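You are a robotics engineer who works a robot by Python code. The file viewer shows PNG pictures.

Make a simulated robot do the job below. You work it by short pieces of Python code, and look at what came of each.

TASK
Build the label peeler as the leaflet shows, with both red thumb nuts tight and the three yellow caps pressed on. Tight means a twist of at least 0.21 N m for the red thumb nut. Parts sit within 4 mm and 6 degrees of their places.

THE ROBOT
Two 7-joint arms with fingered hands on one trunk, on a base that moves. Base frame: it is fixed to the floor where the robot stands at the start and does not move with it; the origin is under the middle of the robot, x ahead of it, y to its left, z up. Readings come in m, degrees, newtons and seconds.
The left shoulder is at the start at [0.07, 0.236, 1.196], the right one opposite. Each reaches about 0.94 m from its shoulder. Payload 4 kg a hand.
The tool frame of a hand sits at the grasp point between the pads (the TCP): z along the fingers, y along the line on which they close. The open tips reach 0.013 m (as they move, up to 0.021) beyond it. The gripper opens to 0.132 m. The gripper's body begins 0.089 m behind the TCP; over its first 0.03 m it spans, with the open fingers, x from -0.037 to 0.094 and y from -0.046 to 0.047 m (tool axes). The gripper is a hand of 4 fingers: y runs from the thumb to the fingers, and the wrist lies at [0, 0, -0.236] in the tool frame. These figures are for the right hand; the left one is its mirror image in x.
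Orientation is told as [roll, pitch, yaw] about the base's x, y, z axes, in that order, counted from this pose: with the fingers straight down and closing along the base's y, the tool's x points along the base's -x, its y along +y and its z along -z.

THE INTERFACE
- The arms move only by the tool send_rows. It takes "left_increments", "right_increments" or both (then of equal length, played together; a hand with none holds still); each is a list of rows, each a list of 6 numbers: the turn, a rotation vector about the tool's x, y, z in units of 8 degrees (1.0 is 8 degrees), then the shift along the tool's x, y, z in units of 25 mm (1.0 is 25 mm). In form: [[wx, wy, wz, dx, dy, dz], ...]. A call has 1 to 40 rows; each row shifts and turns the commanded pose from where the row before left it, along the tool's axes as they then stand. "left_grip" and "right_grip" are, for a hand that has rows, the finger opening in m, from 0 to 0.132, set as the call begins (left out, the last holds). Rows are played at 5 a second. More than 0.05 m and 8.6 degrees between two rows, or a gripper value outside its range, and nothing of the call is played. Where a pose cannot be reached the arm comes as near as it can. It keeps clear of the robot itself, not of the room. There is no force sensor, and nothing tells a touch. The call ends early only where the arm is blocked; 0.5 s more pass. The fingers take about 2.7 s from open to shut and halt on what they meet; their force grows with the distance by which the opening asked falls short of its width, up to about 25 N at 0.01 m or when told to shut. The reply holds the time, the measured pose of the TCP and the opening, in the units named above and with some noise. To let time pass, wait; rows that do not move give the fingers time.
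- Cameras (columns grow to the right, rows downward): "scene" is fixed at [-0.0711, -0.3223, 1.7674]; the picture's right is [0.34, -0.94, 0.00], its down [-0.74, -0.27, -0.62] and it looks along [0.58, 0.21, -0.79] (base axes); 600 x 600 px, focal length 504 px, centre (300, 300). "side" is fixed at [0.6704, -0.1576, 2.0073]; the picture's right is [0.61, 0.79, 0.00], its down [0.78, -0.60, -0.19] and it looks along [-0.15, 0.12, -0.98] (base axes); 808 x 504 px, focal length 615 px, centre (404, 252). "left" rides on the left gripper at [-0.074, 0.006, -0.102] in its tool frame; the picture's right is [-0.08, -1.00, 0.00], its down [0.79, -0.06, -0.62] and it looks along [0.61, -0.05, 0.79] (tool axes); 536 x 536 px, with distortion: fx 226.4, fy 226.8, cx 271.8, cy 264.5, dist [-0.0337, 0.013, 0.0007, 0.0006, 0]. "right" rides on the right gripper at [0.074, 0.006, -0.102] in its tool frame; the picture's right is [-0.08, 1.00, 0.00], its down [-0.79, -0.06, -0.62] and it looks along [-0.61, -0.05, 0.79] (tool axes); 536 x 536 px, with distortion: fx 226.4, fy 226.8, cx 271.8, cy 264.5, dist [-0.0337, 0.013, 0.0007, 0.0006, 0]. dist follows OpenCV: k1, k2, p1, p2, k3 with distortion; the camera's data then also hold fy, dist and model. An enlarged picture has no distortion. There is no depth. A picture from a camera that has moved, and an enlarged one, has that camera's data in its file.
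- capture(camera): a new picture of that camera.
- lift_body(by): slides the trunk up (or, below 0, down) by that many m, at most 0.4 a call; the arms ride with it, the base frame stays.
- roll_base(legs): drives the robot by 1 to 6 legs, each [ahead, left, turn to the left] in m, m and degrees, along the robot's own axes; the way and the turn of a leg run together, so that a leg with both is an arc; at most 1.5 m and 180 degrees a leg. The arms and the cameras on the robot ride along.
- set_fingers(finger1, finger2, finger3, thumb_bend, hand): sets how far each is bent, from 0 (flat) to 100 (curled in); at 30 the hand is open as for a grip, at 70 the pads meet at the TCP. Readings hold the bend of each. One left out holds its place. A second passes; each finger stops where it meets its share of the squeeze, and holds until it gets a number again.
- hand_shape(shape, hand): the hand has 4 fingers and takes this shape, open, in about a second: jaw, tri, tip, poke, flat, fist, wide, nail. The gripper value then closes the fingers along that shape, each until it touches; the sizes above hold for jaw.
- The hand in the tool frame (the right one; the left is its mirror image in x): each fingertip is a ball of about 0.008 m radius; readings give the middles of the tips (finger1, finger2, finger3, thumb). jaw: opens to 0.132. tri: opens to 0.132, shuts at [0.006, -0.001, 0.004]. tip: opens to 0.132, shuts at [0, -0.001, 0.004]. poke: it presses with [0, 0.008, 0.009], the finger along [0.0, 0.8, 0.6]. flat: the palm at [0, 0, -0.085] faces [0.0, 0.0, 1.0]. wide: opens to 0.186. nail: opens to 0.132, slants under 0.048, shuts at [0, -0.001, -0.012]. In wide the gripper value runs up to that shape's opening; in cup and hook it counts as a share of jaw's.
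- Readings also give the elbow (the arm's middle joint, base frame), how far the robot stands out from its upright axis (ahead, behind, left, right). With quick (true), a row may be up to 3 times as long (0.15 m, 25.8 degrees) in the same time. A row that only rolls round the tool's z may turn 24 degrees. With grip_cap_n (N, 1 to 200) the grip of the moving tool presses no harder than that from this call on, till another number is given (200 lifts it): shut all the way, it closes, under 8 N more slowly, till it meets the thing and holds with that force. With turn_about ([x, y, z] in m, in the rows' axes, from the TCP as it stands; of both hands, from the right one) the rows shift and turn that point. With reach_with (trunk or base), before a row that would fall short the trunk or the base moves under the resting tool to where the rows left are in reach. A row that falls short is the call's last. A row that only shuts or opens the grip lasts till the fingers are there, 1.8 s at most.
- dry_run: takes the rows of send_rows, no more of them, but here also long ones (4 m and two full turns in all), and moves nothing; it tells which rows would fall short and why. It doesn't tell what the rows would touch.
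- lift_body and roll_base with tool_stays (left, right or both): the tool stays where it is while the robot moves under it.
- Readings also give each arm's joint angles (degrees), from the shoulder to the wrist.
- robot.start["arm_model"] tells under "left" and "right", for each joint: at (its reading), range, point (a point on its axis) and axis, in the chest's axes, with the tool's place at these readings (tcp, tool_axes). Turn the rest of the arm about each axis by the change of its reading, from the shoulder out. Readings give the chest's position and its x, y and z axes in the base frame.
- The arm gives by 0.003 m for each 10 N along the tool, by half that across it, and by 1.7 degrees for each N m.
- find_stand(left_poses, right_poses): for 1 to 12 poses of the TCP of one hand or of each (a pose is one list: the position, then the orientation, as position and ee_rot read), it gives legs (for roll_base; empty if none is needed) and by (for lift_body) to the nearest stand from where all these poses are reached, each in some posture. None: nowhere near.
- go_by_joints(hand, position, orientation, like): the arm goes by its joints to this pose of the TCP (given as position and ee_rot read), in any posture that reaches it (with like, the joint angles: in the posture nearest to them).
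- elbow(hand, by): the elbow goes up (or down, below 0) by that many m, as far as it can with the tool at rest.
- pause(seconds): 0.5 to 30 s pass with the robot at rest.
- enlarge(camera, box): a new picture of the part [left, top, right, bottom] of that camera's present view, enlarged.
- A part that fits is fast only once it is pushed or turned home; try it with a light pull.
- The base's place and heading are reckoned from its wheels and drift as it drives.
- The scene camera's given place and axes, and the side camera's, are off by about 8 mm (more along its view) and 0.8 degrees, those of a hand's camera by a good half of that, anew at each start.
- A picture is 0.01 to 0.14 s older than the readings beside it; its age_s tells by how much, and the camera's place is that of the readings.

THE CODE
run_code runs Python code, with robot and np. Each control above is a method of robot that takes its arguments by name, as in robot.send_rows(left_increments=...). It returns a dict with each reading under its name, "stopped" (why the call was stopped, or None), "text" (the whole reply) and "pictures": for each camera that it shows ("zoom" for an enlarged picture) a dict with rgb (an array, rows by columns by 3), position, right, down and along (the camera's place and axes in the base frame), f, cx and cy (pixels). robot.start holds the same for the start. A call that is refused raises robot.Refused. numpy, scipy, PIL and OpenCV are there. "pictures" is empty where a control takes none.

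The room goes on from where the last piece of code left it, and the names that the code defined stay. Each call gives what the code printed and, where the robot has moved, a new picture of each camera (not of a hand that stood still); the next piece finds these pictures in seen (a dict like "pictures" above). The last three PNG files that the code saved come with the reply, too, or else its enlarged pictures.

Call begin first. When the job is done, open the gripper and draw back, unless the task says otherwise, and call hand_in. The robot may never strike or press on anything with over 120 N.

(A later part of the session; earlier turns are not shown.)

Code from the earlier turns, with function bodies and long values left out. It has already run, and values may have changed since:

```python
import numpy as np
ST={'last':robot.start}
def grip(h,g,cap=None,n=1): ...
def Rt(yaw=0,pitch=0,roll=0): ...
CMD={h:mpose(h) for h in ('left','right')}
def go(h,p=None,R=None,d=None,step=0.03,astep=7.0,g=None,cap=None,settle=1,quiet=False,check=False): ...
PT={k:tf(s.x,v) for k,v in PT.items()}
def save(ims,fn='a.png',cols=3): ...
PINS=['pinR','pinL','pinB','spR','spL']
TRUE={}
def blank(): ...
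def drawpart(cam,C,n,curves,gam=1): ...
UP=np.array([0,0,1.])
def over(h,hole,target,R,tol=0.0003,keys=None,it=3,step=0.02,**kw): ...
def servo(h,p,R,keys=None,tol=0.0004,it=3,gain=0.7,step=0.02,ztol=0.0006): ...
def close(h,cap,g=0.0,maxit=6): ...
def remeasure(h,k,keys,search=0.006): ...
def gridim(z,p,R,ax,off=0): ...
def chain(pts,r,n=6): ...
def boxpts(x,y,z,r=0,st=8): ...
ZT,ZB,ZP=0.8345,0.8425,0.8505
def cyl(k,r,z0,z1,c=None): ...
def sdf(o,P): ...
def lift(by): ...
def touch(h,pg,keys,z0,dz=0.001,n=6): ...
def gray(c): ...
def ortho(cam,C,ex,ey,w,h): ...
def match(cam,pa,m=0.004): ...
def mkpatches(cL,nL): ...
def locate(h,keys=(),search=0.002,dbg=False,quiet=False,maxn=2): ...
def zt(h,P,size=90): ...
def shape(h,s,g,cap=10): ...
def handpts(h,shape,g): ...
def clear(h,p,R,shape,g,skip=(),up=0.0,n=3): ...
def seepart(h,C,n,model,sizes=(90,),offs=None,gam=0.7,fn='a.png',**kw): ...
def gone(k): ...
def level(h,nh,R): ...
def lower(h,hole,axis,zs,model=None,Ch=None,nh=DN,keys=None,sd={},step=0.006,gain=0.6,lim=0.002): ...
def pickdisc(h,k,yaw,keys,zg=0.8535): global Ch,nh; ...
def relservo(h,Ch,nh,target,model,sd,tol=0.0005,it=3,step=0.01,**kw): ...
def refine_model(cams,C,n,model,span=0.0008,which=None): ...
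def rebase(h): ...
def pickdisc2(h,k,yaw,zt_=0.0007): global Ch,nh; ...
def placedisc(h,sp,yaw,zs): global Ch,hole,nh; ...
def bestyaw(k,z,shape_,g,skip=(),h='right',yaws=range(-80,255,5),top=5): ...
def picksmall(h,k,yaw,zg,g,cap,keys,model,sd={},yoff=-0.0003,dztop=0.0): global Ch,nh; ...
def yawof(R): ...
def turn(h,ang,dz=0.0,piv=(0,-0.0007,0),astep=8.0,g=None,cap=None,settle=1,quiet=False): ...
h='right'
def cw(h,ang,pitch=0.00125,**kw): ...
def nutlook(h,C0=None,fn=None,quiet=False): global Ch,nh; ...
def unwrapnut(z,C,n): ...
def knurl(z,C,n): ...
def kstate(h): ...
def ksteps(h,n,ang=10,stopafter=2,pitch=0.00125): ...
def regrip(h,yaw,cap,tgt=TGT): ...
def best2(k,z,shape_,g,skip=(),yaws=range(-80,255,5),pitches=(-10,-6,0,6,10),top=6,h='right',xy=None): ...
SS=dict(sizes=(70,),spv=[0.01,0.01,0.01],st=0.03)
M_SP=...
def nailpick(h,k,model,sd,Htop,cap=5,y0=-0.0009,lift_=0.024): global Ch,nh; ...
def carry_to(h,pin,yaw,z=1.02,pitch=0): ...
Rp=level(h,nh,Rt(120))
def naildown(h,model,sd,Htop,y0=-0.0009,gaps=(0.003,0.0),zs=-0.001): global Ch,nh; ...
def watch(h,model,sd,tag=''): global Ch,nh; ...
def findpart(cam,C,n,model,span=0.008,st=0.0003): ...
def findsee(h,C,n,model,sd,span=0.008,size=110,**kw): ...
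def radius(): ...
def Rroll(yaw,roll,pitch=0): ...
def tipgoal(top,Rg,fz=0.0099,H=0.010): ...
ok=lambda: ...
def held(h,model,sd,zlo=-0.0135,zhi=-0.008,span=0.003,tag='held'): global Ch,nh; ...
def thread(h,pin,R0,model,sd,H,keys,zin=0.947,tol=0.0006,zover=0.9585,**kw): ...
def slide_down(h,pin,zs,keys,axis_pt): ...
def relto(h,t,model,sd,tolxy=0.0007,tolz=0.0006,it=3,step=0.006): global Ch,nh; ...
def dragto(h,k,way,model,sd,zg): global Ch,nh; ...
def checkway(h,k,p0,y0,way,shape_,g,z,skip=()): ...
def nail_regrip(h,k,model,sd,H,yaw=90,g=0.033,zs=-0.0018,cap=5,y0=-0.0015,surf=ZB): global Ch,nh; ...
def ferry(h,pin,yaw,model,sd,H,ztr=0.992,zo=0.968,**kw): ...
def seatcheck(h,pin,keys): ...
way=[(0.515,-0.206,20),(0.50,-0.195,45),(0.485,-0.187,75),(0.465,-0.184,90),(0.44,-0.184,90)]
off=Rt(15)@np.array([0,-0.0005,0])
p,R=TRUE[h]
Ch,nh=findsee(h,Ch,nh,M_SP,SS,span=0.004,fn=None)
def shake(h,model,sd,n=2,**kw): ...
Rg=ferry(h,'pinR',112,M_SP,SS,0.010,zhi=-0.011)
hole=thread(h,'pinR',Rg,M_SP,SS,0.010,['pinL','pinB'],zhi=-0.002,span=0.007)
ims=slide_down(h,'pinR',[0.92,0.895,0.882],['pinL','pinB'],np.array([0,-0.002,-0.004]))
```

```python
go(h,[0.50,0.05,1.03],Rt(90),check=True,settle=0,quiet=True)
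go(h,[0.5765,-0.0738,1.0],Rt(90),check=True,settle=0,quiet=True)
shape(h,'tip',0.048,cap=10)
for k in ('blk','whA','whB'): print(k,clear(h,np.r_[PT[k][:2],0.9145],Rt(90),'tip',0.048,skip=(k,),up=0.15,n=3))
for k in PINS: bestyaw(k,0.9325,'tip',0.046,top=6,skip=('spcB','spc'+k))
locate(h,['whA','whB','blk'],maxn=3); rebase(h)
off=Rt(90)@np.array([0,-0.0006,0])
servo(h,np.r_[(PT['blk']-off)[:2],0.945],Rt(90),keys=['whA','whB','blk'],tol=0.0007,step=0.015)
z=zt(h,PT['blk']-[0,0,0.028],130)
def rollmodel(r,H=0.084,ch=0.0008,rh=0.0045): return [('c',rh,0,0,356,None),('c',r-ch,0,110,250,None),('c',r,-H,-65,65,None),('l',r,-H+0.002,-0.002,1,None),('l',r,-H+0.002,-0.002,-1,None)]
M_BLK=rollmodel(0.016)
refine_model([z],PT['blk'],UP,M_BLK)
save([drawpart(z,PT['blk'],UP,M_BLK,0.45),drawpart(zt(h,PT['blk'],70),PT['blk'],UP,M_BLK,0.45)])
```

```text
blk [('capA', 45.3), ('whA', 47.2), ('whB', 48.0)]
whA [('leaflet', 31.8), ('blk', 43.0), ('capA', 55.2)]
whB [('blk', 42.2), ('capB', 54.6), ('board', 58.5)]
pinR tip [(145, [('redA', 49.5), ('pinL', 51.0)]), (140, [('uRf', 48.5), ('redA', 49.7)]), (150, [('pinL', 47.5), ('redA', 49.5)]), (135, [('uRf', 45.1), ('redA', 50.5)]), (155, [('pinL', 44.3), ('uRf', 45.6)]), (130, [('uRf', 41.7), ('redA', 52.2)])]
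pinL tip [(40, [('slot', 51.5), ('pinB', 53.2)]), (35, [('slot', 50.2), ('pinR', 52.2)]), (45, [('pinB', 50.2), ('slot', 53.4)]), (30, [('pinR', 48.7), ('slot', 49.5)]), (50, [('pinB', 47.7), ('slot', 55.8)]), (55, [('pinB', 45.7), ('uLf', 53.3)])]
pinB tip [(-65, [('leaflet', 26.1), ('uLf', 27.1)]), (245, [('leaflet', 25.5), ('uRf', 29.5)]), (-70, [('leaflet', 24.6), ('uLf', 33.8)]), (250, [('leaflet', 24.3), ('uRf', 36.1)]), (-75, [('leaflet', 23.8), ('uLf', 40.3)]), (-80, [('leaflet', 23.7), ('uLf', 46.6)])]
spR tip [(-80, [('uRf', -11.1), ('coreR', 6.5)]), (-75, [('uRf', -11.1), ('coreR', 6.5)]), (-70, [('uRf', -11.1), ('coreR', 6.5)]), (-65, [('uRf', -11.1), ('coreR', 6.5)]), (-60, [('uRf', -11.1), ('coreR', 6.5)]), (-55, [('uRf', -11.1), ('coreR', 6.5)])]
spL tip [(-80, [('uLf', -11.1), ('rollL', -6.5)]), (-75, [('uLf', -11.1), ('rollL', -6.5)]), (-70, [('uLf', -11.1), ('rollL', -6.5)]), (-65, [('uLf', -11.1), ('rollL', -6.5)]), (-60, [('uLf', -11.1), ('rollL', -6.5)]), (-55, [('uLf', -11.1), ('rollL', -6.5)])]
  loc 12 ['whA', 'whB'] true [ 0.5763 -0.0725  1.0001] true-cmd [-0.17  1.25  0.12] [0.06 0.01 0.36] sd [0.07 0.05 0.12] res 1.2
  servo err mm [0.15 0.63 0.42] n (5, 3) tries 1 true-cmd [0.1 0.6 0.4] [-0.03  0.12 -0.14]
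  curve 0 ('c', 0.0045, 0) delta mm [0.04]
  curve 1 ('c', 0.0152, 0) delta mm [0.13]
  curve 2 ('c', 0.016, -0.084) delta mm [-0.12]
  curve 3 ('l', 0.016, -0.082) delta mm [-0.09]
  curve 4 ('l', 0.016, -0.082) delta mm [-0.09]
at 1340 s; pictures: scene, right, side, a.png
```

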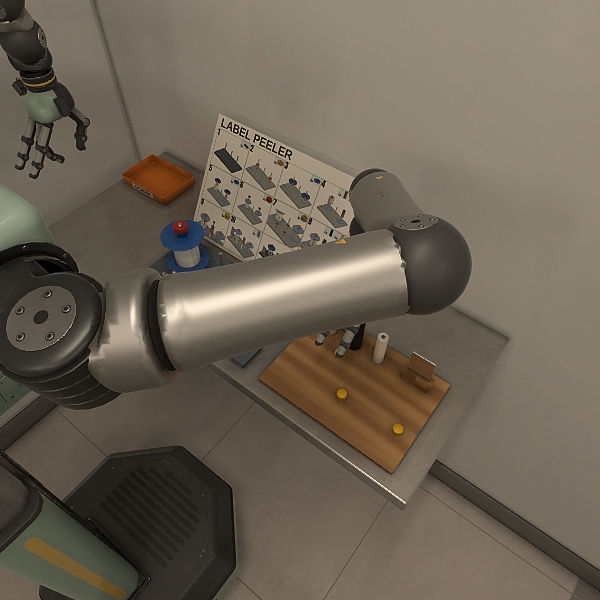

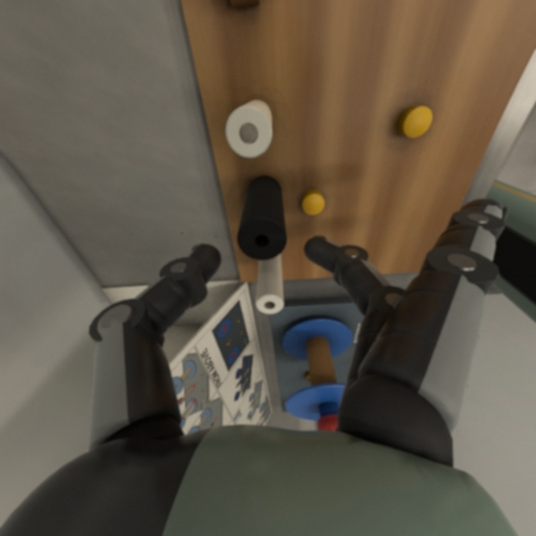

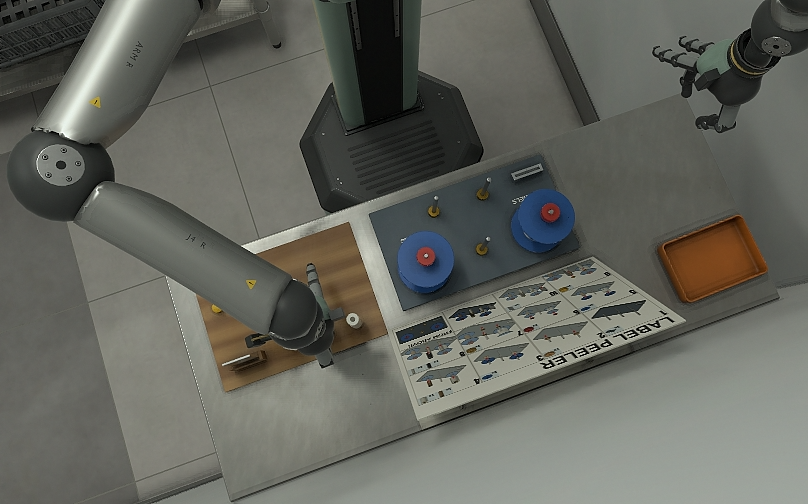

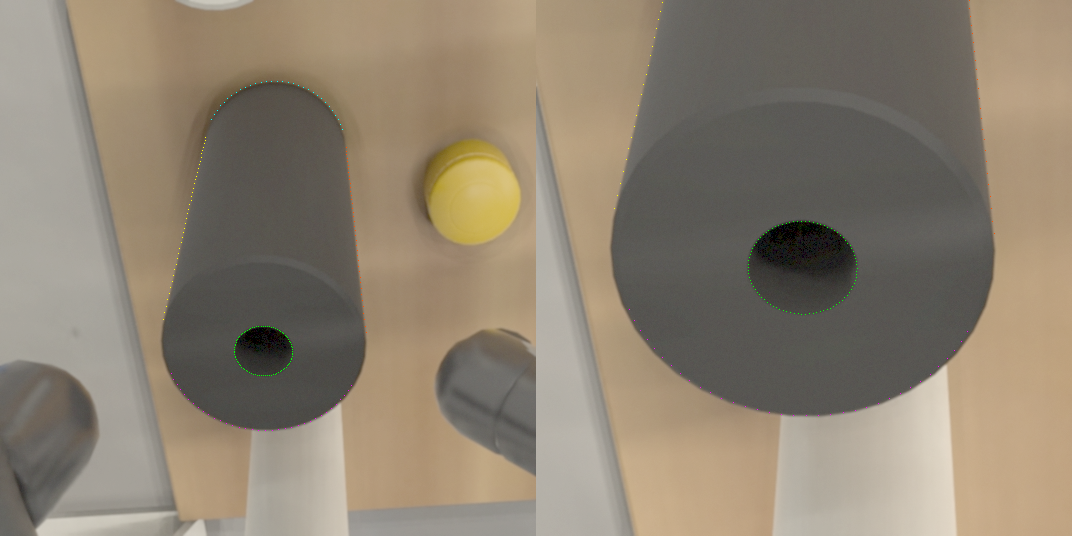

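```python
def rollmodel(r,H=0.084,rf=None): return [('c',0.00454,0,0,356,None),('c',r-0.0007,0,125,235,None),('c',r,-H,-65,65,None),('l',r,-H+0.002,-0.026,1,None),('l',r,-H+0.002,-0.026,-1,None)]
M_BLK=rollmodel(0.0159); SR=dict(sizes=(170,),offs=[[0,0,0.022]],gam=0.5)
def pickroller(h,k,model,yaw=90,cap=5,keys=('whA','whB','blk')):
    global Ch,nh
    Rg=Rt(yaw); off=Rg@np.array([0,-0.0006,0]); xy=(PT[k]-off)[:2]
    servo(h,np.r_[xy,0.9145],Rg,keys=list(keys),tol=0.0005,step=0.008,it=4)
    p,R=TRUE[h]; print('exp',np.round(R.T@(PT[k]-p)*1e3,2),np.round(R.T@UP,4))
    Ch,nh=seepart(h,R.T@(PT[k]-p),R.T@UP,model,fn=None,**SR); ims=[ST['ims'][0]]
    assert np.linalg.norm(Ch[:2]-[0,-0.0006])<0.0015
    close(h,cap); gone(k)
    Ch,nh=seepart(h,Ch,nh,model,fn=None,ws=(14,8,4,3,2.5),**SR); ims+=ST['ims']
    go(h,d=[0,0,0.016],step=0.008,settle=2,quiet=True)
    Ch,nh=seepart(h,Ch,nh,model,fn=None,ws=(14,8,4,3,2.5),**SR); ims+=ST['ims']; save(ims)
    assert Ch[2]<-0.009
pickroller(h,'blk',M_BLK)
```

```text
servo err mm [ 0.29 -0.34  0.26] n (1, 3) tries 2 true-cmd [ 1.  -0.5  0.5] [ 0.02 -0.   -0.12]
exp [ -0.34  -0.31 -11.75] [-0.0004 -0.     -1.    ]
  part C [ -0.55  -0.32 -11.49] n [-0.0013  0.0008 -1.    ] inl [1.0, 1.0, 1.0, 0.97, 1.0] rms 0.27 sd [0.14 0.04 0.16] [0.08 0.04]
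  closed after 4 gap 0.0286 [[0.0232, 0.0839, 0.0006], [0.0001, 0.021, 0.0045], [-0.0233, 0.0815, 0.0017], [-0.0002, -0.0241, 0.0023]]
  part C [ -0.64  -0.01 -11.88] n [-0.0021  0.0072 -1.    ] inl [1.0, 1.0, 1.0, 1.0, 0.97] rms 0.26 sd [0.14 0.04 0.16] [0.08 0.04]
  part C [ -0.74   0.05 -11.73] n [-0.001   0.0116 -0.9999] inl [1.0, 1.0, 1.0, 1.0, 0.97] rms 0.20 sd [0.14 0.03 0.16] [0.08 0.04]
at 1347 s; pictures: scene, right, side, a.png
```

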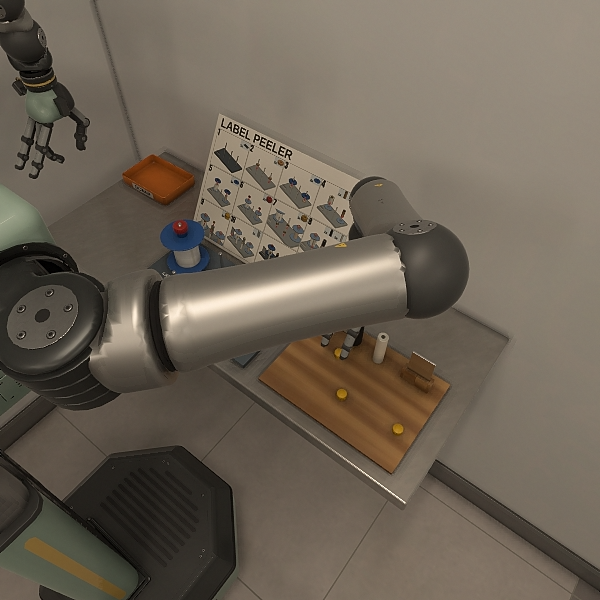

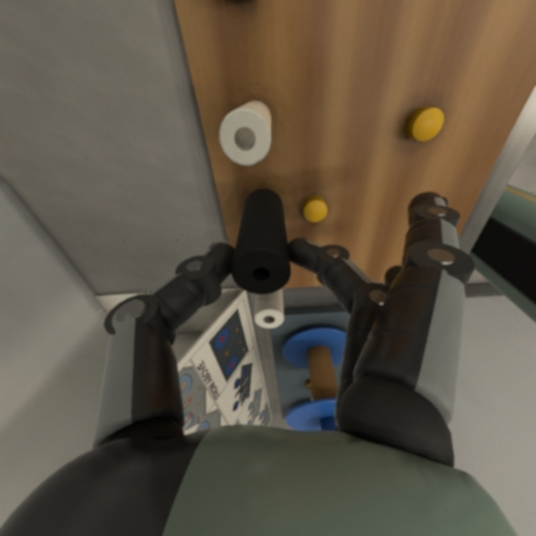

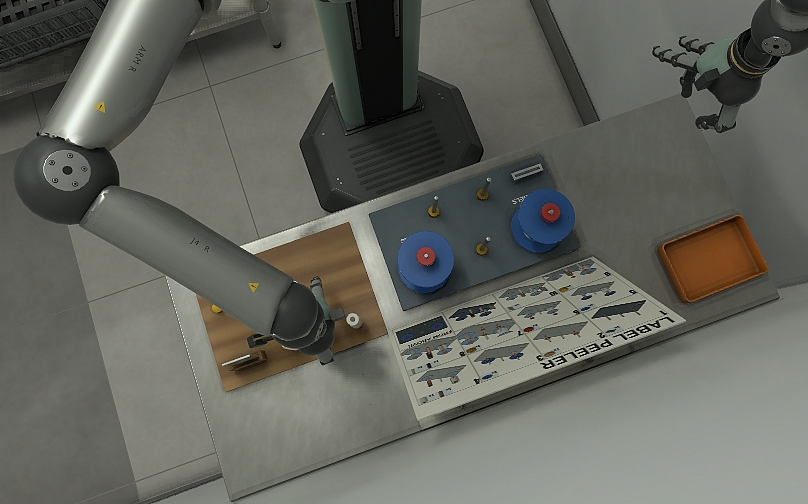

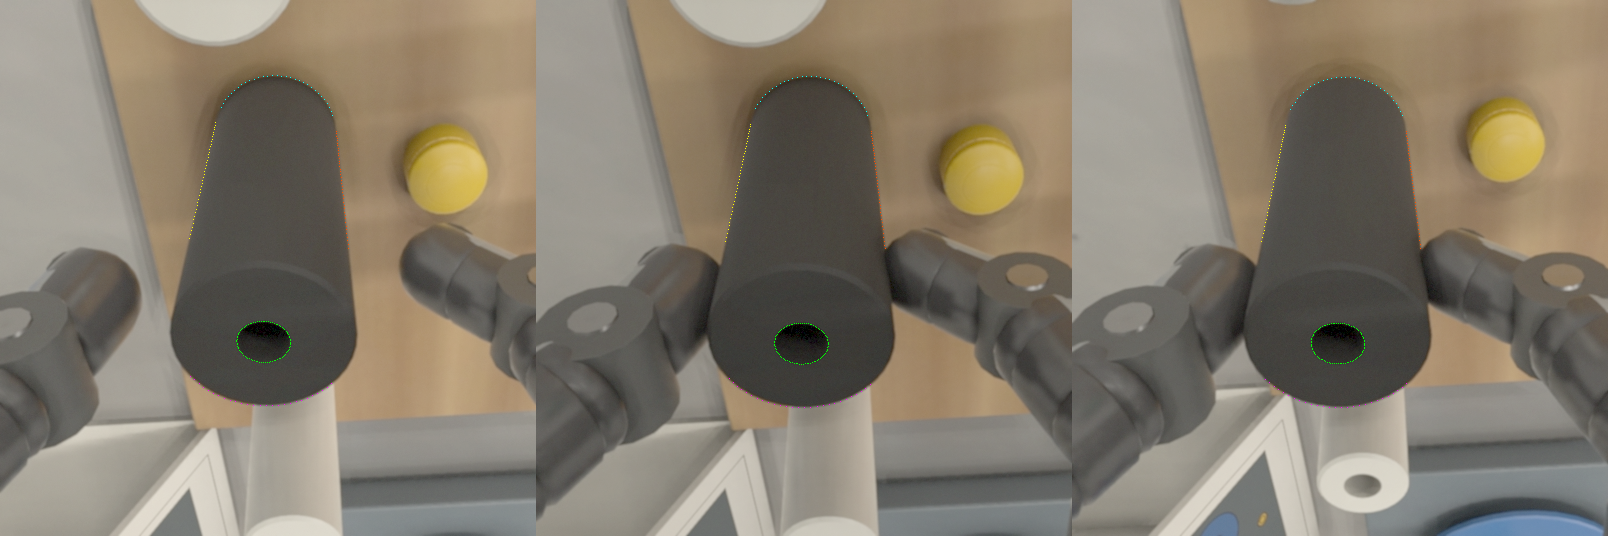

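```python
print([(y,clear(h,np.r_[PT['pinB'][:2],0.9325],Rt(y),'tip',0.046,skip=('pinB','spcB'),up=0.1,n=1)[0]) for y in range(85,130,5)])
def rollerover(h,pin,yaw,model,keys,H=0.084):
    global Ch,nh,hole,Rp
    p=CMD[h][0]; go(h,[p[0],p[1],1.07],step=0.02,settle=0,quiet=True)
    go(h,[PT[pin][0],PT[pin][1],1.07],Rt(yaw),step=0.02,settle=0,quiet=True,check=True)
    go(h,[PT[pin][0],PT[pin][1],1.045],step=0.012,settle=2,quiet=True)
    locate(h,keys,maxn=3); rebase(h)
    Ch,nh=seepart(h,Ch,nh,model,fn=None,ws=(14,8,4,3,2.5),**SR); ims=list(ST['ims'])
    Rp=level(h,nh,Rt(yaw)); hole=Ch-nh*H
    over(h,hole,np.r_[PT[pin][:2],0.9595],Rp,keys=keys,it=4,step=0.008,tol=0.0005)
    Ch,nh=seepart(h,Ch,nh,model,fn=None,ws=(14,8,4,3,2.5),**SR); ims+=ST['ims']; hole=Ch-nh*H
    p,R=TRUE[h]; print('hole off',np.round((p+R@hole-PT[pin])*1e3,2),'tilt',np.round(np.degrees((R@nh)[:2]),2)); save(ims)
rollerover(h,'pinB',120,M_BLK,['pinL','pinR'])
```

```text
[(85, ('pinL', -2.8)), (90, ('pinL', 6.0)), (95, ('pinR', 14.0)), (100, ('pinR', 5.7)), (105, ('pinR', -0.5)), (110, ('pinR', -0.5)), (115, ('pinR', 5.7)), (120, ('uRf', 13.8)), (125, ('pinR', 6.0))]
  loc 24 ['pinR'] true [0.534  0.2571 1.0449] true-cmd [ 2.55  0.48 -0.09] [-0.2  -0.12 -0.24] sd [0.14 0.09 0.09] res 1.3
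  part C [ -0.79   0.07 -11.65] n [ 0.001   0.0141 -0.9999] inl [1.0, 0.96, 1.0, 0.93, 1.0] rms 0.26 sd [0.14 0.04 0.16] [0.08 0.04]
  over: err mm [-1.07  0.25 -0.  ] n (22, 0) true-cmd [-0.7  0.2 -0. ] [ 0.06  0.33 -0.24]
  over: err mm [-0.25 -1.   -0.03] n (22, 0) true-cmd [-1.  -0.8 -0. ] [ 0.04  0.29 -0.23]
  over: err mm [ 0.72 -0.11  0.11] n (22, 1) true-cmd [-0.1 -0.9  0.1] [ 0.04  0.38 -0.22]
  over: err mm [-0.36  0.61  0.07] n (22, 1) true-cmd [-0.5 -0.3  0.1] [ 0.06  0.35 -0.25]
  part C [ -0.84   0.06 -11.63] n [-0.0009  0.0146 -0.9999] inl [1.0, 1.0, 1.0, 0.93, 1.0] rms 0.25 sd [0.14 0.04 0.16] [0.08 0.04]
hole off [-0.25  0.55  6.1 ] tilt [0.27 0.01]
at 1358 s; pictures: scene, right, side, a.png
```

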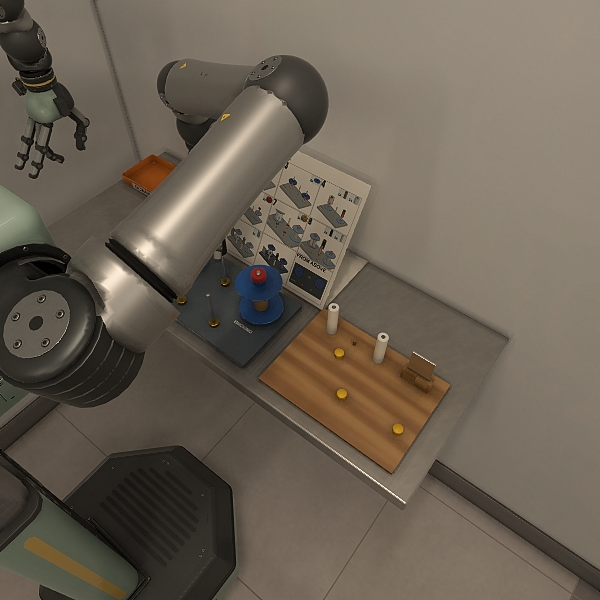

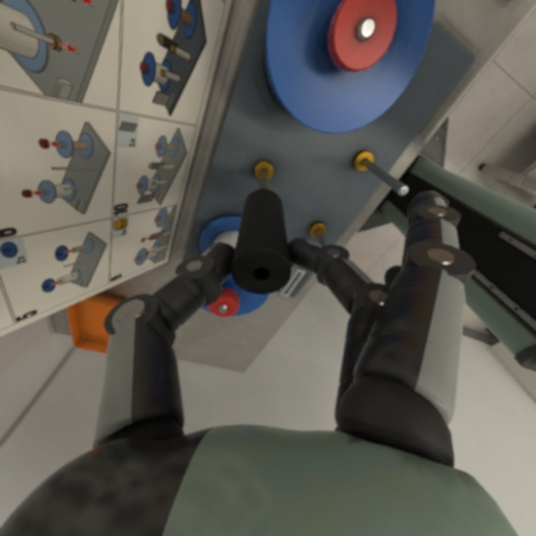

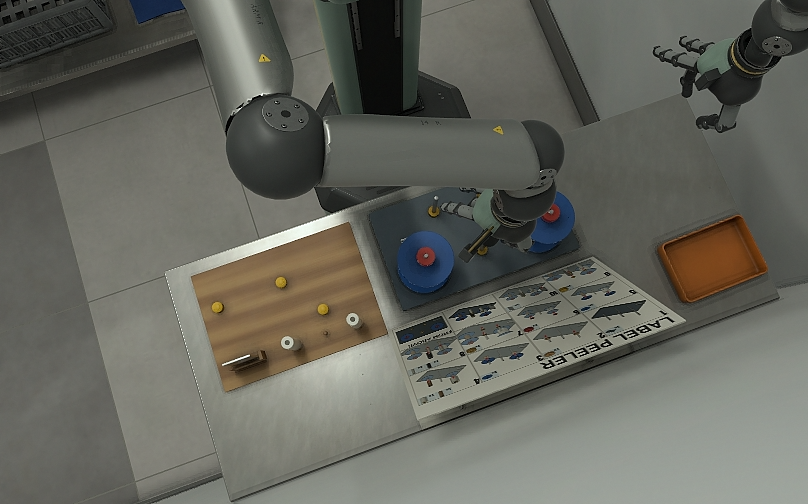

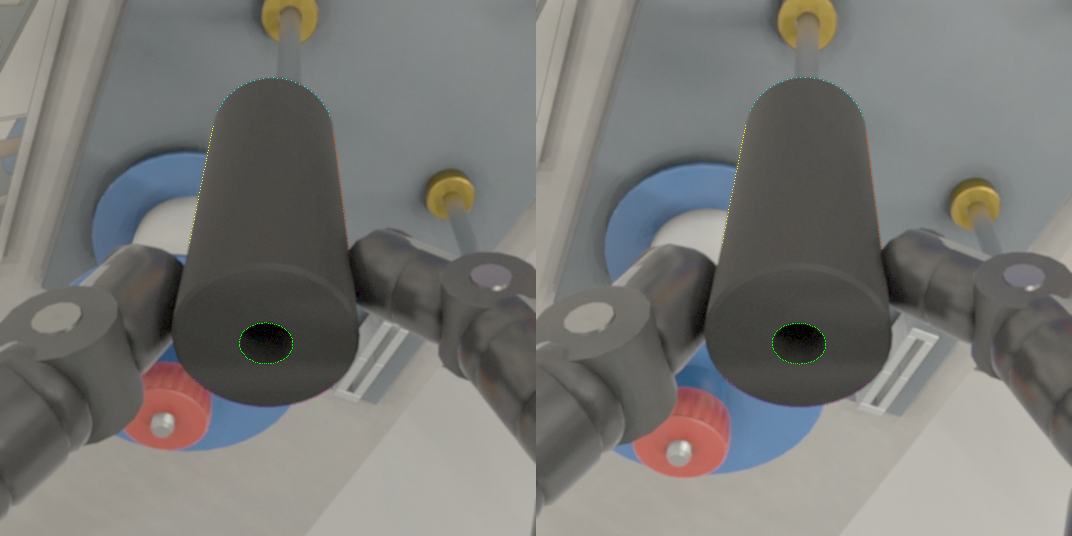

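```python
ok=lower(h,hole,PT['pinB'],[0.954,0.949,0.938,0.915,0.89,0.87,0.8625],M_BLK,Ch,nh,keys=['pinL','pinR'],sd=SR,step=0.006)
print(ok)
```

```text
z 0.9540 err mm [-0.77  0.34  0.15] n (21, 0) true-cmd [-1.2 -0.2  0.3] gap 0.0286
  part C [ -0.87   0.05 -11.62] n [-0.0026  0.0145 -0.9999] inl [1.0, 1.0, 1.0, 0.93, 1.0] rms 0.25 sd [0.14 0.04 0.16] [0.08 0.04]
z 0.9490 err mm [ 0.3  -0.38 -0.83] n (21, 1) true-cmd [-0.6 -0.7 -0.5] gap 0.0277
  part C [-2.16 -0.09 -9.66] n [-0.0109  0.0201 -0.9997] inl [1.0, 0.93, 1.0, 0.93, 0.97] rms 0.24 sd [0.15 0.04 0.17] [0.08 0.04]
MOVED/BLOCKED
False
at 1359 s; pictures: scene, right, side, a.png
```

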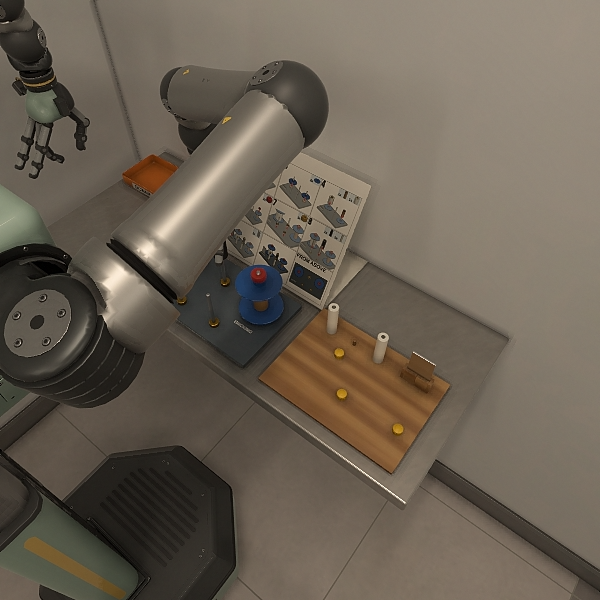

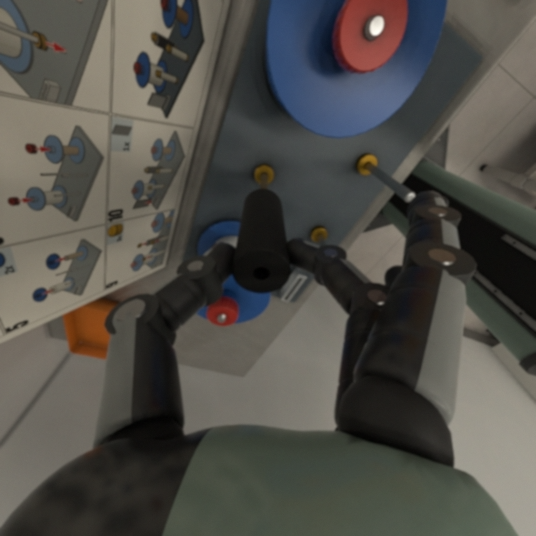

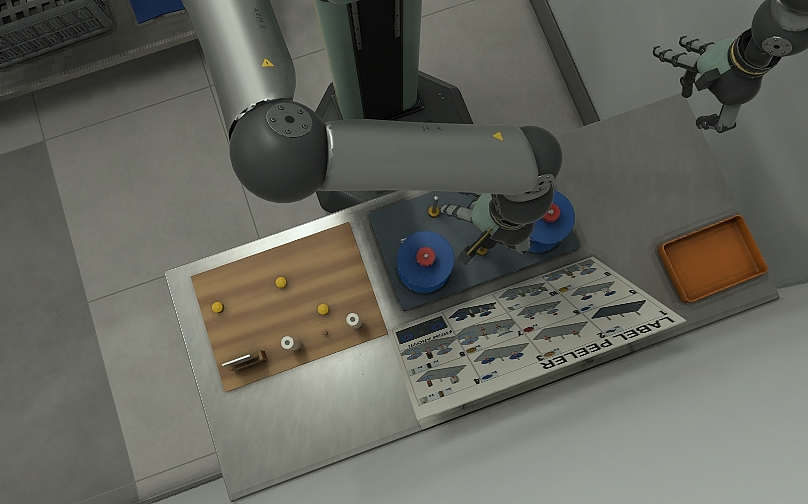

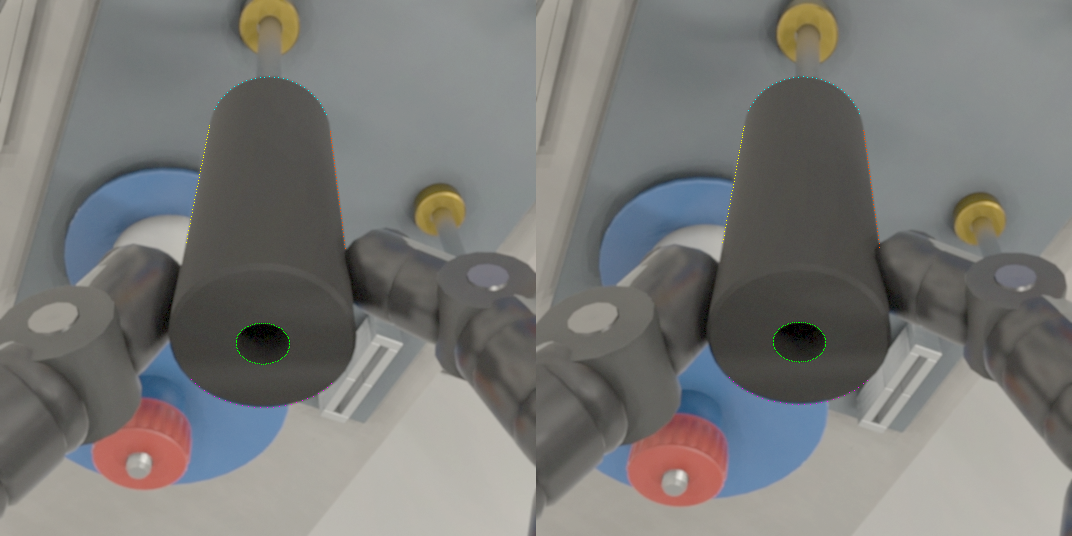

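```python
def rollerdown(h,pin,model,keys,zs,H=0.084):
    global Ch,nh
    ims=[]
    def look():
        global Ch,nh
        p,R=locate(h,keys,quiet=True); Ch,nh=seepart(h,Ch,nh,model,fn=None,ws=(14,8,4,3,2.5),quiet=True,**SR); ims.append(ST['ims'][0])
        top=p+R@Ch; print('  top',np.round(top,4),'off',np.round((top-PT[pin])[:2]*1e3,2),'tilt',np.round(np.degrees((R@nh)[:2]),2),'in tool',np.round(Ch*1e3,1),'true-cmd',np.round((p-CMD[h][0])*1e3,1),'gap',ST['last'][h+'_finger_gap'],ST['nob']); return top,(p-CMD[h][0])[2]
    top,ec=look()
    for zz in zs:
        if top[2]-H<zz+0.0005: continue
        e=top-PT[pin]; C0=Ch
        go(h,d=[-e[0]*.6,-e[1]*.6,zz+H-top[2]],step=0.006,settle=1,quiet=True)
        top,ec2=look()
        if ec2-ec>0.003 or Ch[2]<C0[2]-0.002: print('blocked'); break
        ec=ec2
    save(ims[-3:])
rollerdown(h,'pinB',M_BLK,['pinL','pinR'],[0.935,0.915,0.89,0.87,0.862])
```

```text
top [0.5315 0.2576 1.0302] off [0.11 0.93] tilt [-0.3  0.4] in tool [-2.2 -0.1 -9.6] true-cmd [-0.6 -0.7 -0.5] gap 0.0277 (21, 1)
  top [0.5307 0.2571 1.0186] off [-0.76  0.5 ] tilt [-0.97  0.13] in tool [-2.2  0.1 -9.6] true-cmd [-1.2 -0.5 -0.9] gap 0.0277 (19, 0)
  top [0.5311 0.2566 0.9994] off [-0.33 -0.05] tilt [-0.75 -0.11] in tool [-2.2  0.  -9.6] true-cmd [-1.3 -0.7 -0.5] gap 0.0277 (17, 0)
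  top [0.5308 0.2565 0.9735] off [-0.6  -0.18] tilt [-0.84 -0.05] in tool [-2.3  0.1 -9.5] true-cmd [-1.7 -1.  -0.9] gap 0.0278 (14, 0)
  top [0.5316 0.2571 0.9534] off [0.15 0.44] tilt [-0.76  0.55] in tool [-3.2  0.1 -9. ] true-cmd [-0.8 -1.2 -1. ] gap 0.0278 (12, 0)
  top [0.5317 0.256  0.9467] off [ 0.28 -0.61] tilt [-0.35 -0.39] in tool [-2.   0.1 -9.7] true-cmd [-1.2 -1.  -1. ] gap 0.0278 (13, 1)
at 1364 s; pictures: scene, right, side, a.png
```

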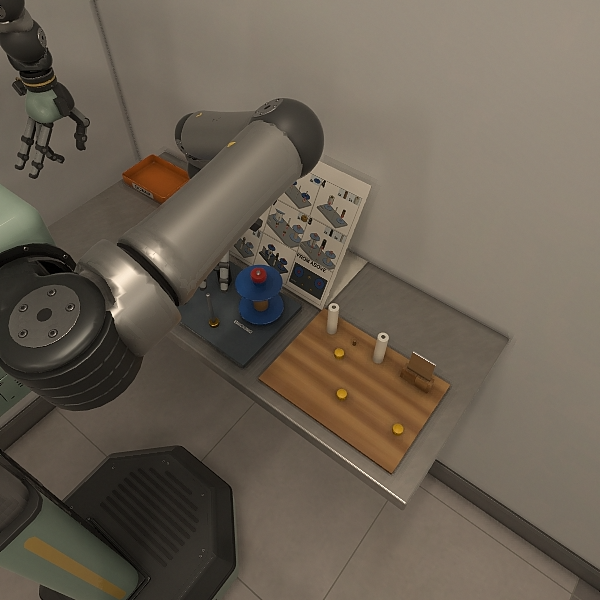

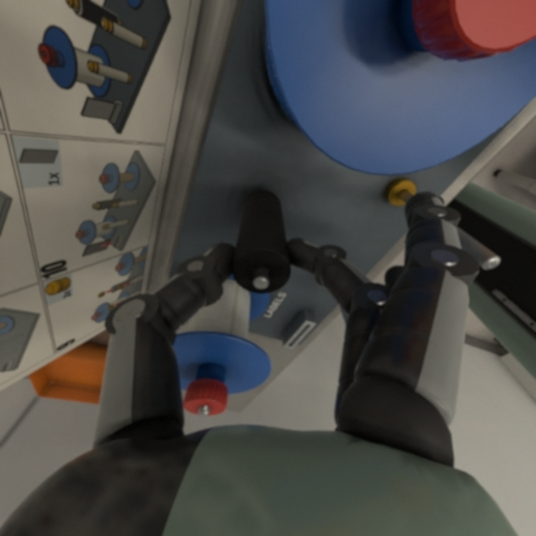

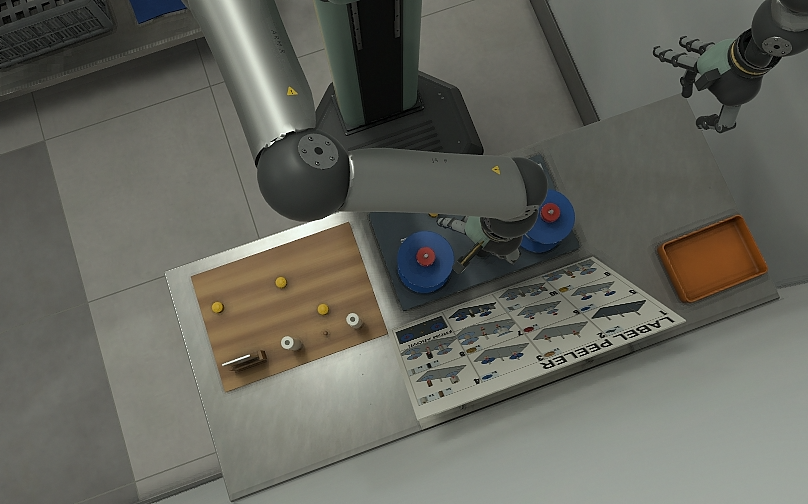

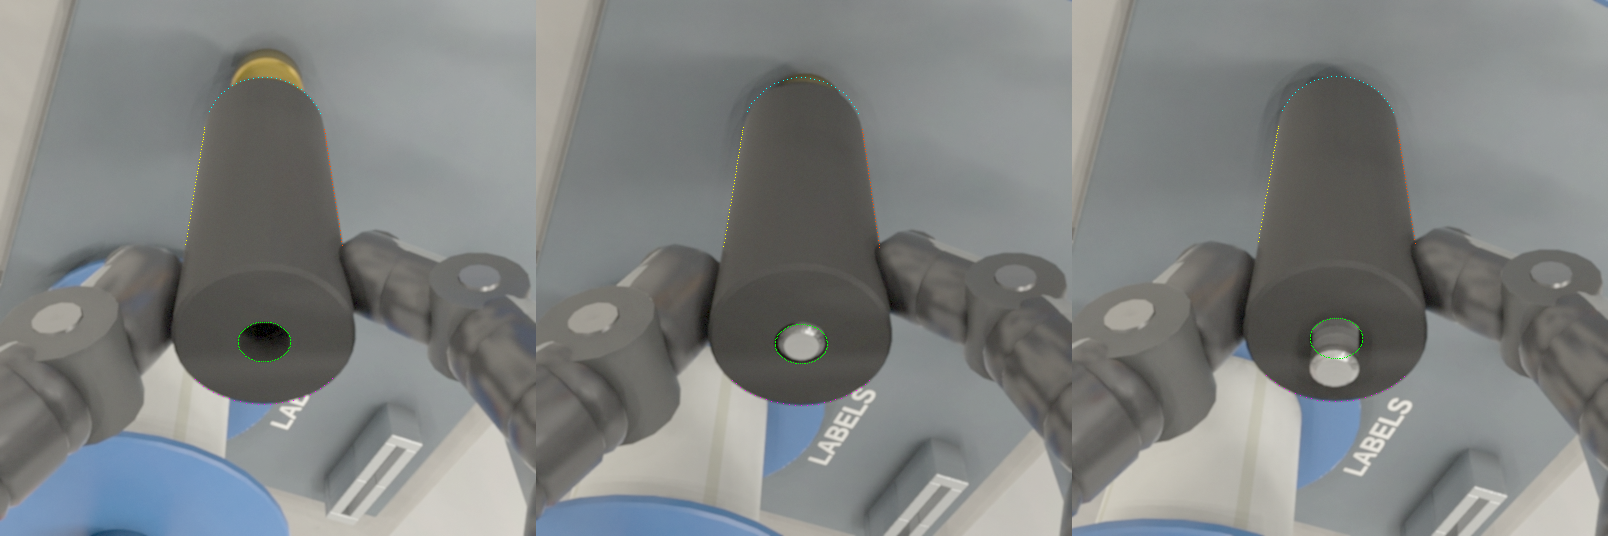

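```python
def rollerrelease(h,pin,model,keys,g,r_):
    global Ch,nh
    top=TRUE[h][0]+TRUE[h][1]@Ch
    go(h,d=[0,0,min(0,0.9447-top[2])],settle=1,quiet=True)
    grip(h,g,cap=5); grip(h,g,n=2)
    p,R=locate(h,keys,quiet=True); rebase(h)
    Ch,nh=seepart(h,R.T@(np.r_[PT[pin][:2],0.9445]-p),R.T@UP,model[1:],fn=None,**dict(SR,spv=[0.0005,0.0005,0.005],st=0.005)); print('seated top',np.round(p+R@Ch,4))
    go(h,d=[0,0,0.03],step=0.01,settle=0,quiet=True); go(h,[CMD[h][0][0],CMD[h][0][1],1.03],step=0.025,settle=0,quiet=True); cyl('rol'+pin,r_,0.8605,0.9445,PT[pin]); return ST['ims'][0]
im=rollerrelease(h,'pinB',M_BLK,['pinL','pinR'],0.048,0.016)
cyl('pegK',0.0045,ZB,ZB+0.015,PT['blk'])
go(h,[0.52,0.05,1.03],Rt(90),check=True,settle=0,quiet=True,g=0.038,cap=10)
go(h,[0.5756,-0.1337,1.0],Rt(90),check=True,settle=2,quiet=True)
locate(h,['whA','whB'],maxn=3); rebase(h)
servo(h,np.r_[(PT['whB']-off)[:2],0.945],Rt(90),keys=['whA','whB'],tol=0.0007,step=0.015)
z=zt(h,PT['whB']-[0,0,0.028],130)
M_WH=rollmodel(0.0109)
refine_model([z],PT['whB'],UP,M_WH)
save([im,drawpart(z,PT['whB'],UP,M_WH,0.9)])
```

```text
part C [-1.87 -0.75 -9.11] n [-0.0036  0.0194 -0.9998] inl [1.0, 0.84, 0.62, 1.0] rms 0.45 sd [0.22 0.08 0.2 ] [0.13 0.08]
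seated top [0.5316 0.2562 0.9444]
  loc 5 ['whA', 'whB'] true [ 0.578  -0.1311  0.9999] true-cmd [ 2.44  2.62 -0.09] [-0.21 -0.27  0.09] sd [0.08 0.08 0.23] res 0.8
  servo err mm [ 0.5  -0.05  0.07] n (1, 2) tries 3 true-cmd [-0.2 -0.8  0.3] [0.24 0.23 0.11]
  curve 0 ('c', 0.00454, 0) delta mm [-0.02]
  curve 1 ('c', 0.0102, 0) delta mm [0.21]
  curve 2 ('c', 0.0109, -0.084) delta mm [-0.07]
  curve 3 ('l', 0.0109, -0.082) delta mm [0.09]
  curve 4 ('l', 0.0109, -0.082) delta mm [0.14]
at 1376 s; pictures: scene, right, side, a.png
```

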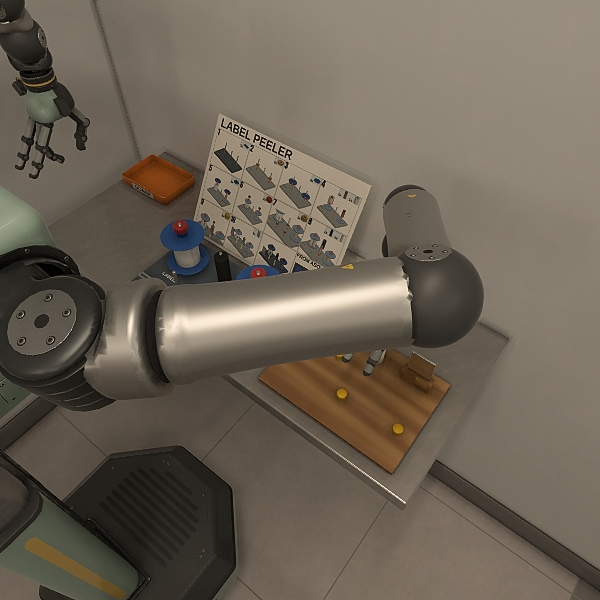

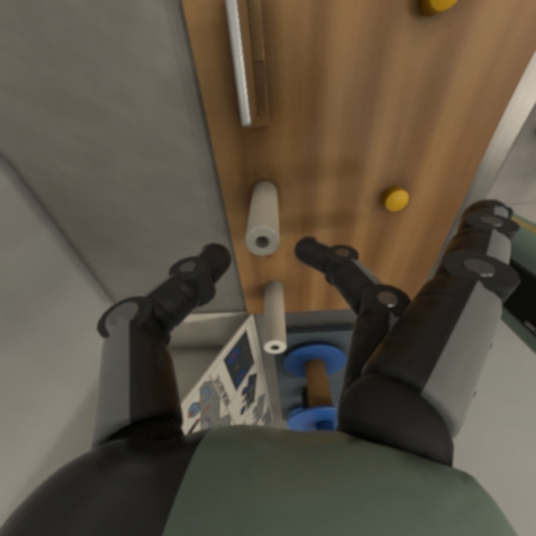

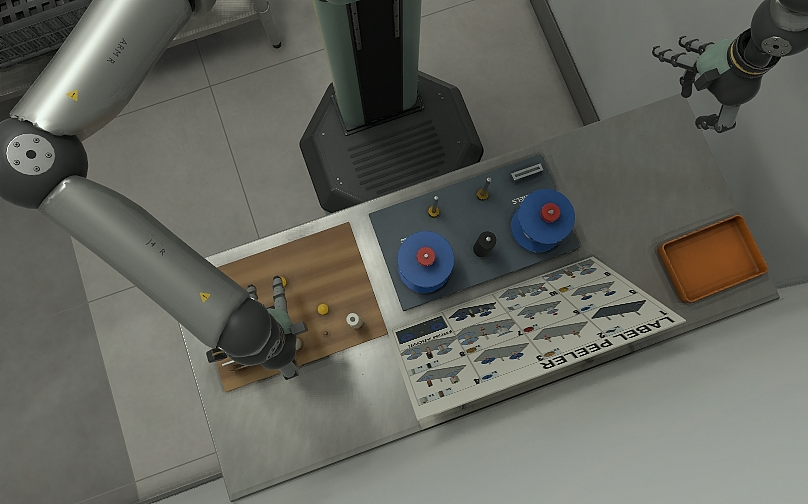

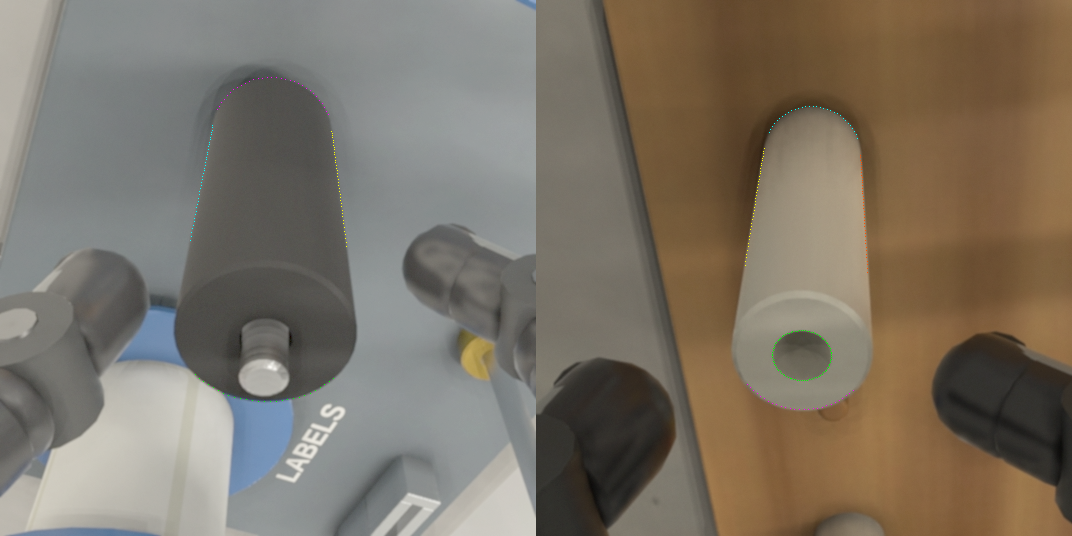

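```python
M_WH=[('c',0.00452,0,0,356,None),('c',0.0103,0,125,235,None),('c',0.0109,-0.084,-65,65,None),('l',0.011,-0.082,-0.026,1,None),('l',0.011,-0.082,-0.026,-1,None)]
SR['gam']=0.9
pickroller(h,'whB',M_WH,cap=4,keys=('whA','whB'))
cyl('pegB',0.0045,ZB,ZB+0.015,PT['whB'])
print([(y,clear(h,np.r_[PT['pinL'][:2],0.9325],Rt(y),'tip',0.038,skip=('pinL','spcpinL'),up=0.1,n=1)[0]) for y in range(0,100,10)])
rollerover(h,'pinL',30,M_WH,['pinB','pinR'])
```

```text
servo err mm [ 0.15  0.11 -0.49] n (0, 2) tries 2 true-cmd [-0.1 -0.2 -0. ] [0.23 0.23 0.09]
exp [  0.06  -0.4  -12.55] [-0.004  0.004 -1.   ]
  part C [  0.01  -0.37 -12.52] n [-0.0035  0.0038 -1.    ] inl [1.0, 1.0, 1.0, 1.0, 1.0] rms 0.17 sd [0.17 0.04 0.19] [0.08 0.04]
  closed after 3 gap 0.0183 [[0.0226, 0.087, -0.0009], [0.0006, 0.0155, 0.0051], [-0.0229, 0.0876, -0.0007], [0.0, -0.0202, 0.0021]]
  part C [ -0.03  -0.49 -12.44] n [-0.0038  0.0045 -1.    ] inl [1.0, 1.0, 1.0, 1.0, 0.95] rms 0.21 sd [0.17 0.04 0.2 ] [0.09 0.04]
  part C [ -0.06  -0.28 -12.32] n [-0.0056  0.0163 -0.9999] inl [1.0, 1.0, 1.0, 1.0, 0.93] rms 0.18 sd [0.17 0.04 0.2 ] [0.09 0.04]
[(0, ('uLf', 13.0)), (10, ('uLf', 26.1)), (20, ('uLf', 39.5)), (30, ('slot', 49.5)), (40, ('rolpinB', 47.0)), (50, ('rolpinB', 42.7)), (60, ('rolpinB', 40.2)), (70, ('rolpinB', 39.7)), (80, ('uLf', 37.7)), (90, ('uLf', 31.8))]
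  loc 32 ['pinR'] true [0.4315 0.2942 1.0468] true-cmd [-0.67 -3.91  1.83] [ 0.1  -0.08  0.25] sd [0.09 0.12 0.21] res 2.9
  part C [ -0.2   -0.31 -12.34] n [-0.0054  0.0196 -0.9998] inl [1.0, 0.96, 0.94, 1.0, 0.93] rms 0.27 sd [0.18 0.04 0.21] [0.09 0.04]
  over: err mm [-1.18  1.58 -0.12] n (26, 1) true-cmd [-1.   1.5 -0.1] [ 0.06  0.11 -0.11]
  over: err mm [-0.06 -0.1   0.25] n (28, 1) true-cmd [-1.1  1.4  0.1] [ 0.08  0.11 -0.09]
  part C [ -0.22  -0.3  -12.34] n [-0.0063  0.0199 -0.9998] inl [1.0, 0.89, 1.0, 1.0, 0.93] rms 0.28 sd [0.18 0.04 0.21] [0.09 0.04]
hole off [-0.11 -0.15  6.38] tilt [ 0.15 -0.03]
at 1393 s; pictures: scene, right, side, a.png
```

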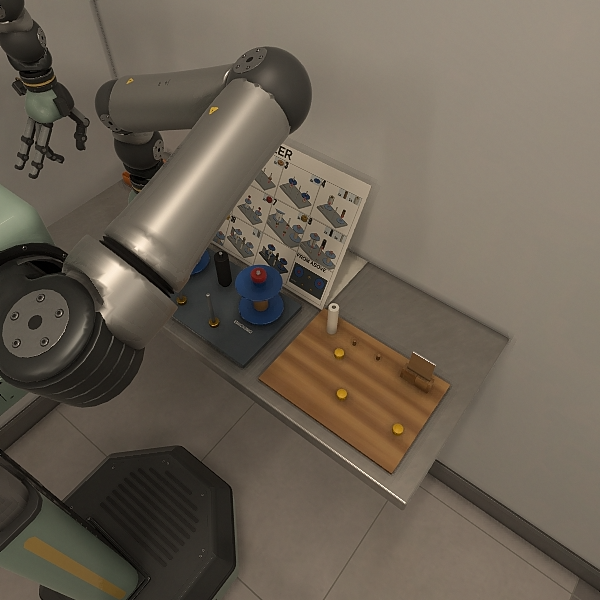

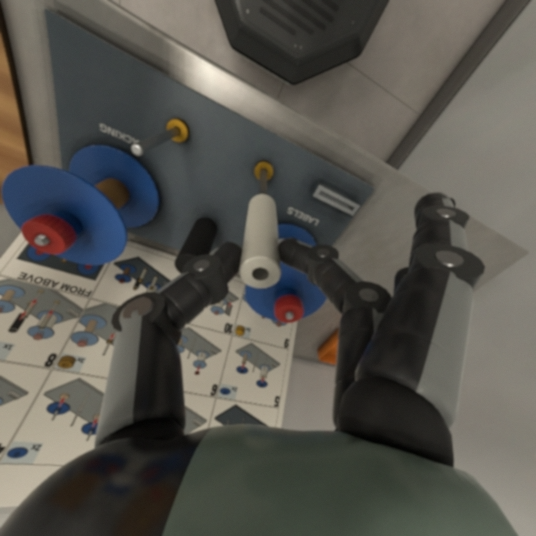

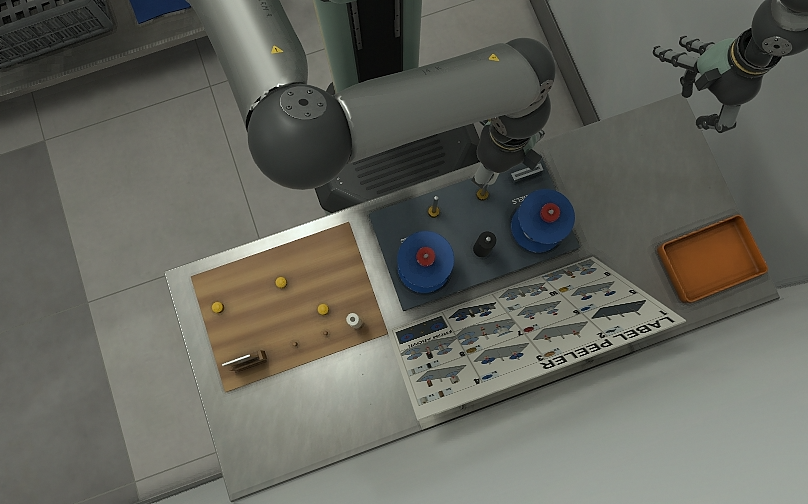

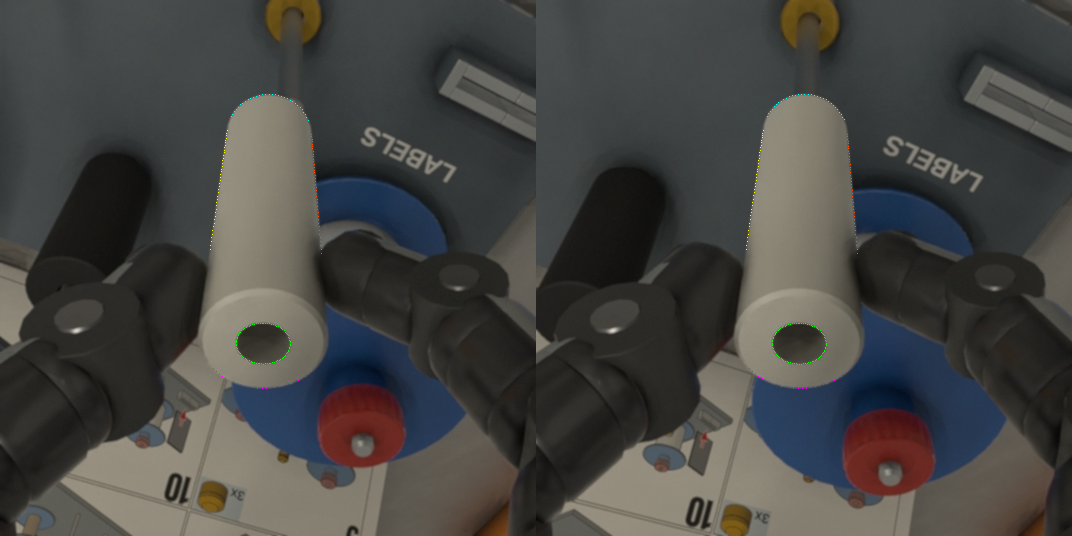

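```python
rollerdown(h,'pinL',M_WH,['pinB','pinR'],[0.953,0.946,0.93,0.905,0.88,0.863])
```

```text
top [0.4322 0.2979 1.0438] off [ 0.11 -0.17] tilt [ 0.16 -0.03] in tool [ -0.2  -0.3 -12.3] true-cmd [-1.1  1.4  0.2] gap 0.0185 (26, 1)
  top [0.4326 0.2975 1.0373] off [ 0.49 -0.6 ] tilt [ 0.08 -0.05] in tool [ -0.2  -0.3 -12.3] true-cmd [-0.6  0.9  0.5] gap 0.0185 (24, 1)
  top [0.4317 0.2981 1.0296] off [-0.46  0.04] tilt [ 0.03 -0.03] in tool [ -0.2  -0.3 -12.4] true-cmd [-1.2  1.2  0. ] gap 0.0185 (23, 1)
  top [0.4321 0.2976 1.0144] off [-0.04 -0.52] tilt [ 0.11 -0.02] in tool [ -0.2  -0.3 -12.3] true-cmd [-1.2  0.6  0.5] gap 0.0185 (20, 1)
  top [0.4323 0.2975 0.9896] off [ 0.21 -0.64] tilt [0.13 0.01] in tool [ -0.2  -0.3 -12.3] true-cmd [-1.   0.2  1.1] gap 0.0185 (14, 1)
  top [0.4319 0.2986 0.963 ] off [-0.25  0.46] tilt [ 0.05 -0.01] in tool [ -0.2  -0.4 -12.3] true-cmd [-1.3  1.   0.2] gap 0.0184 (8, 1)
  top [0.4318 0.2986 0.948 ] off [-0.32  0.48] tilt [-0.03 -0.13] in tool [  0.2  -0.4 -12.8] true-cmd [-1.2  1.5  0.6] gap 0.0182 (7, 0)
at 1399 s; pictures: scene, right, side, a.png
```

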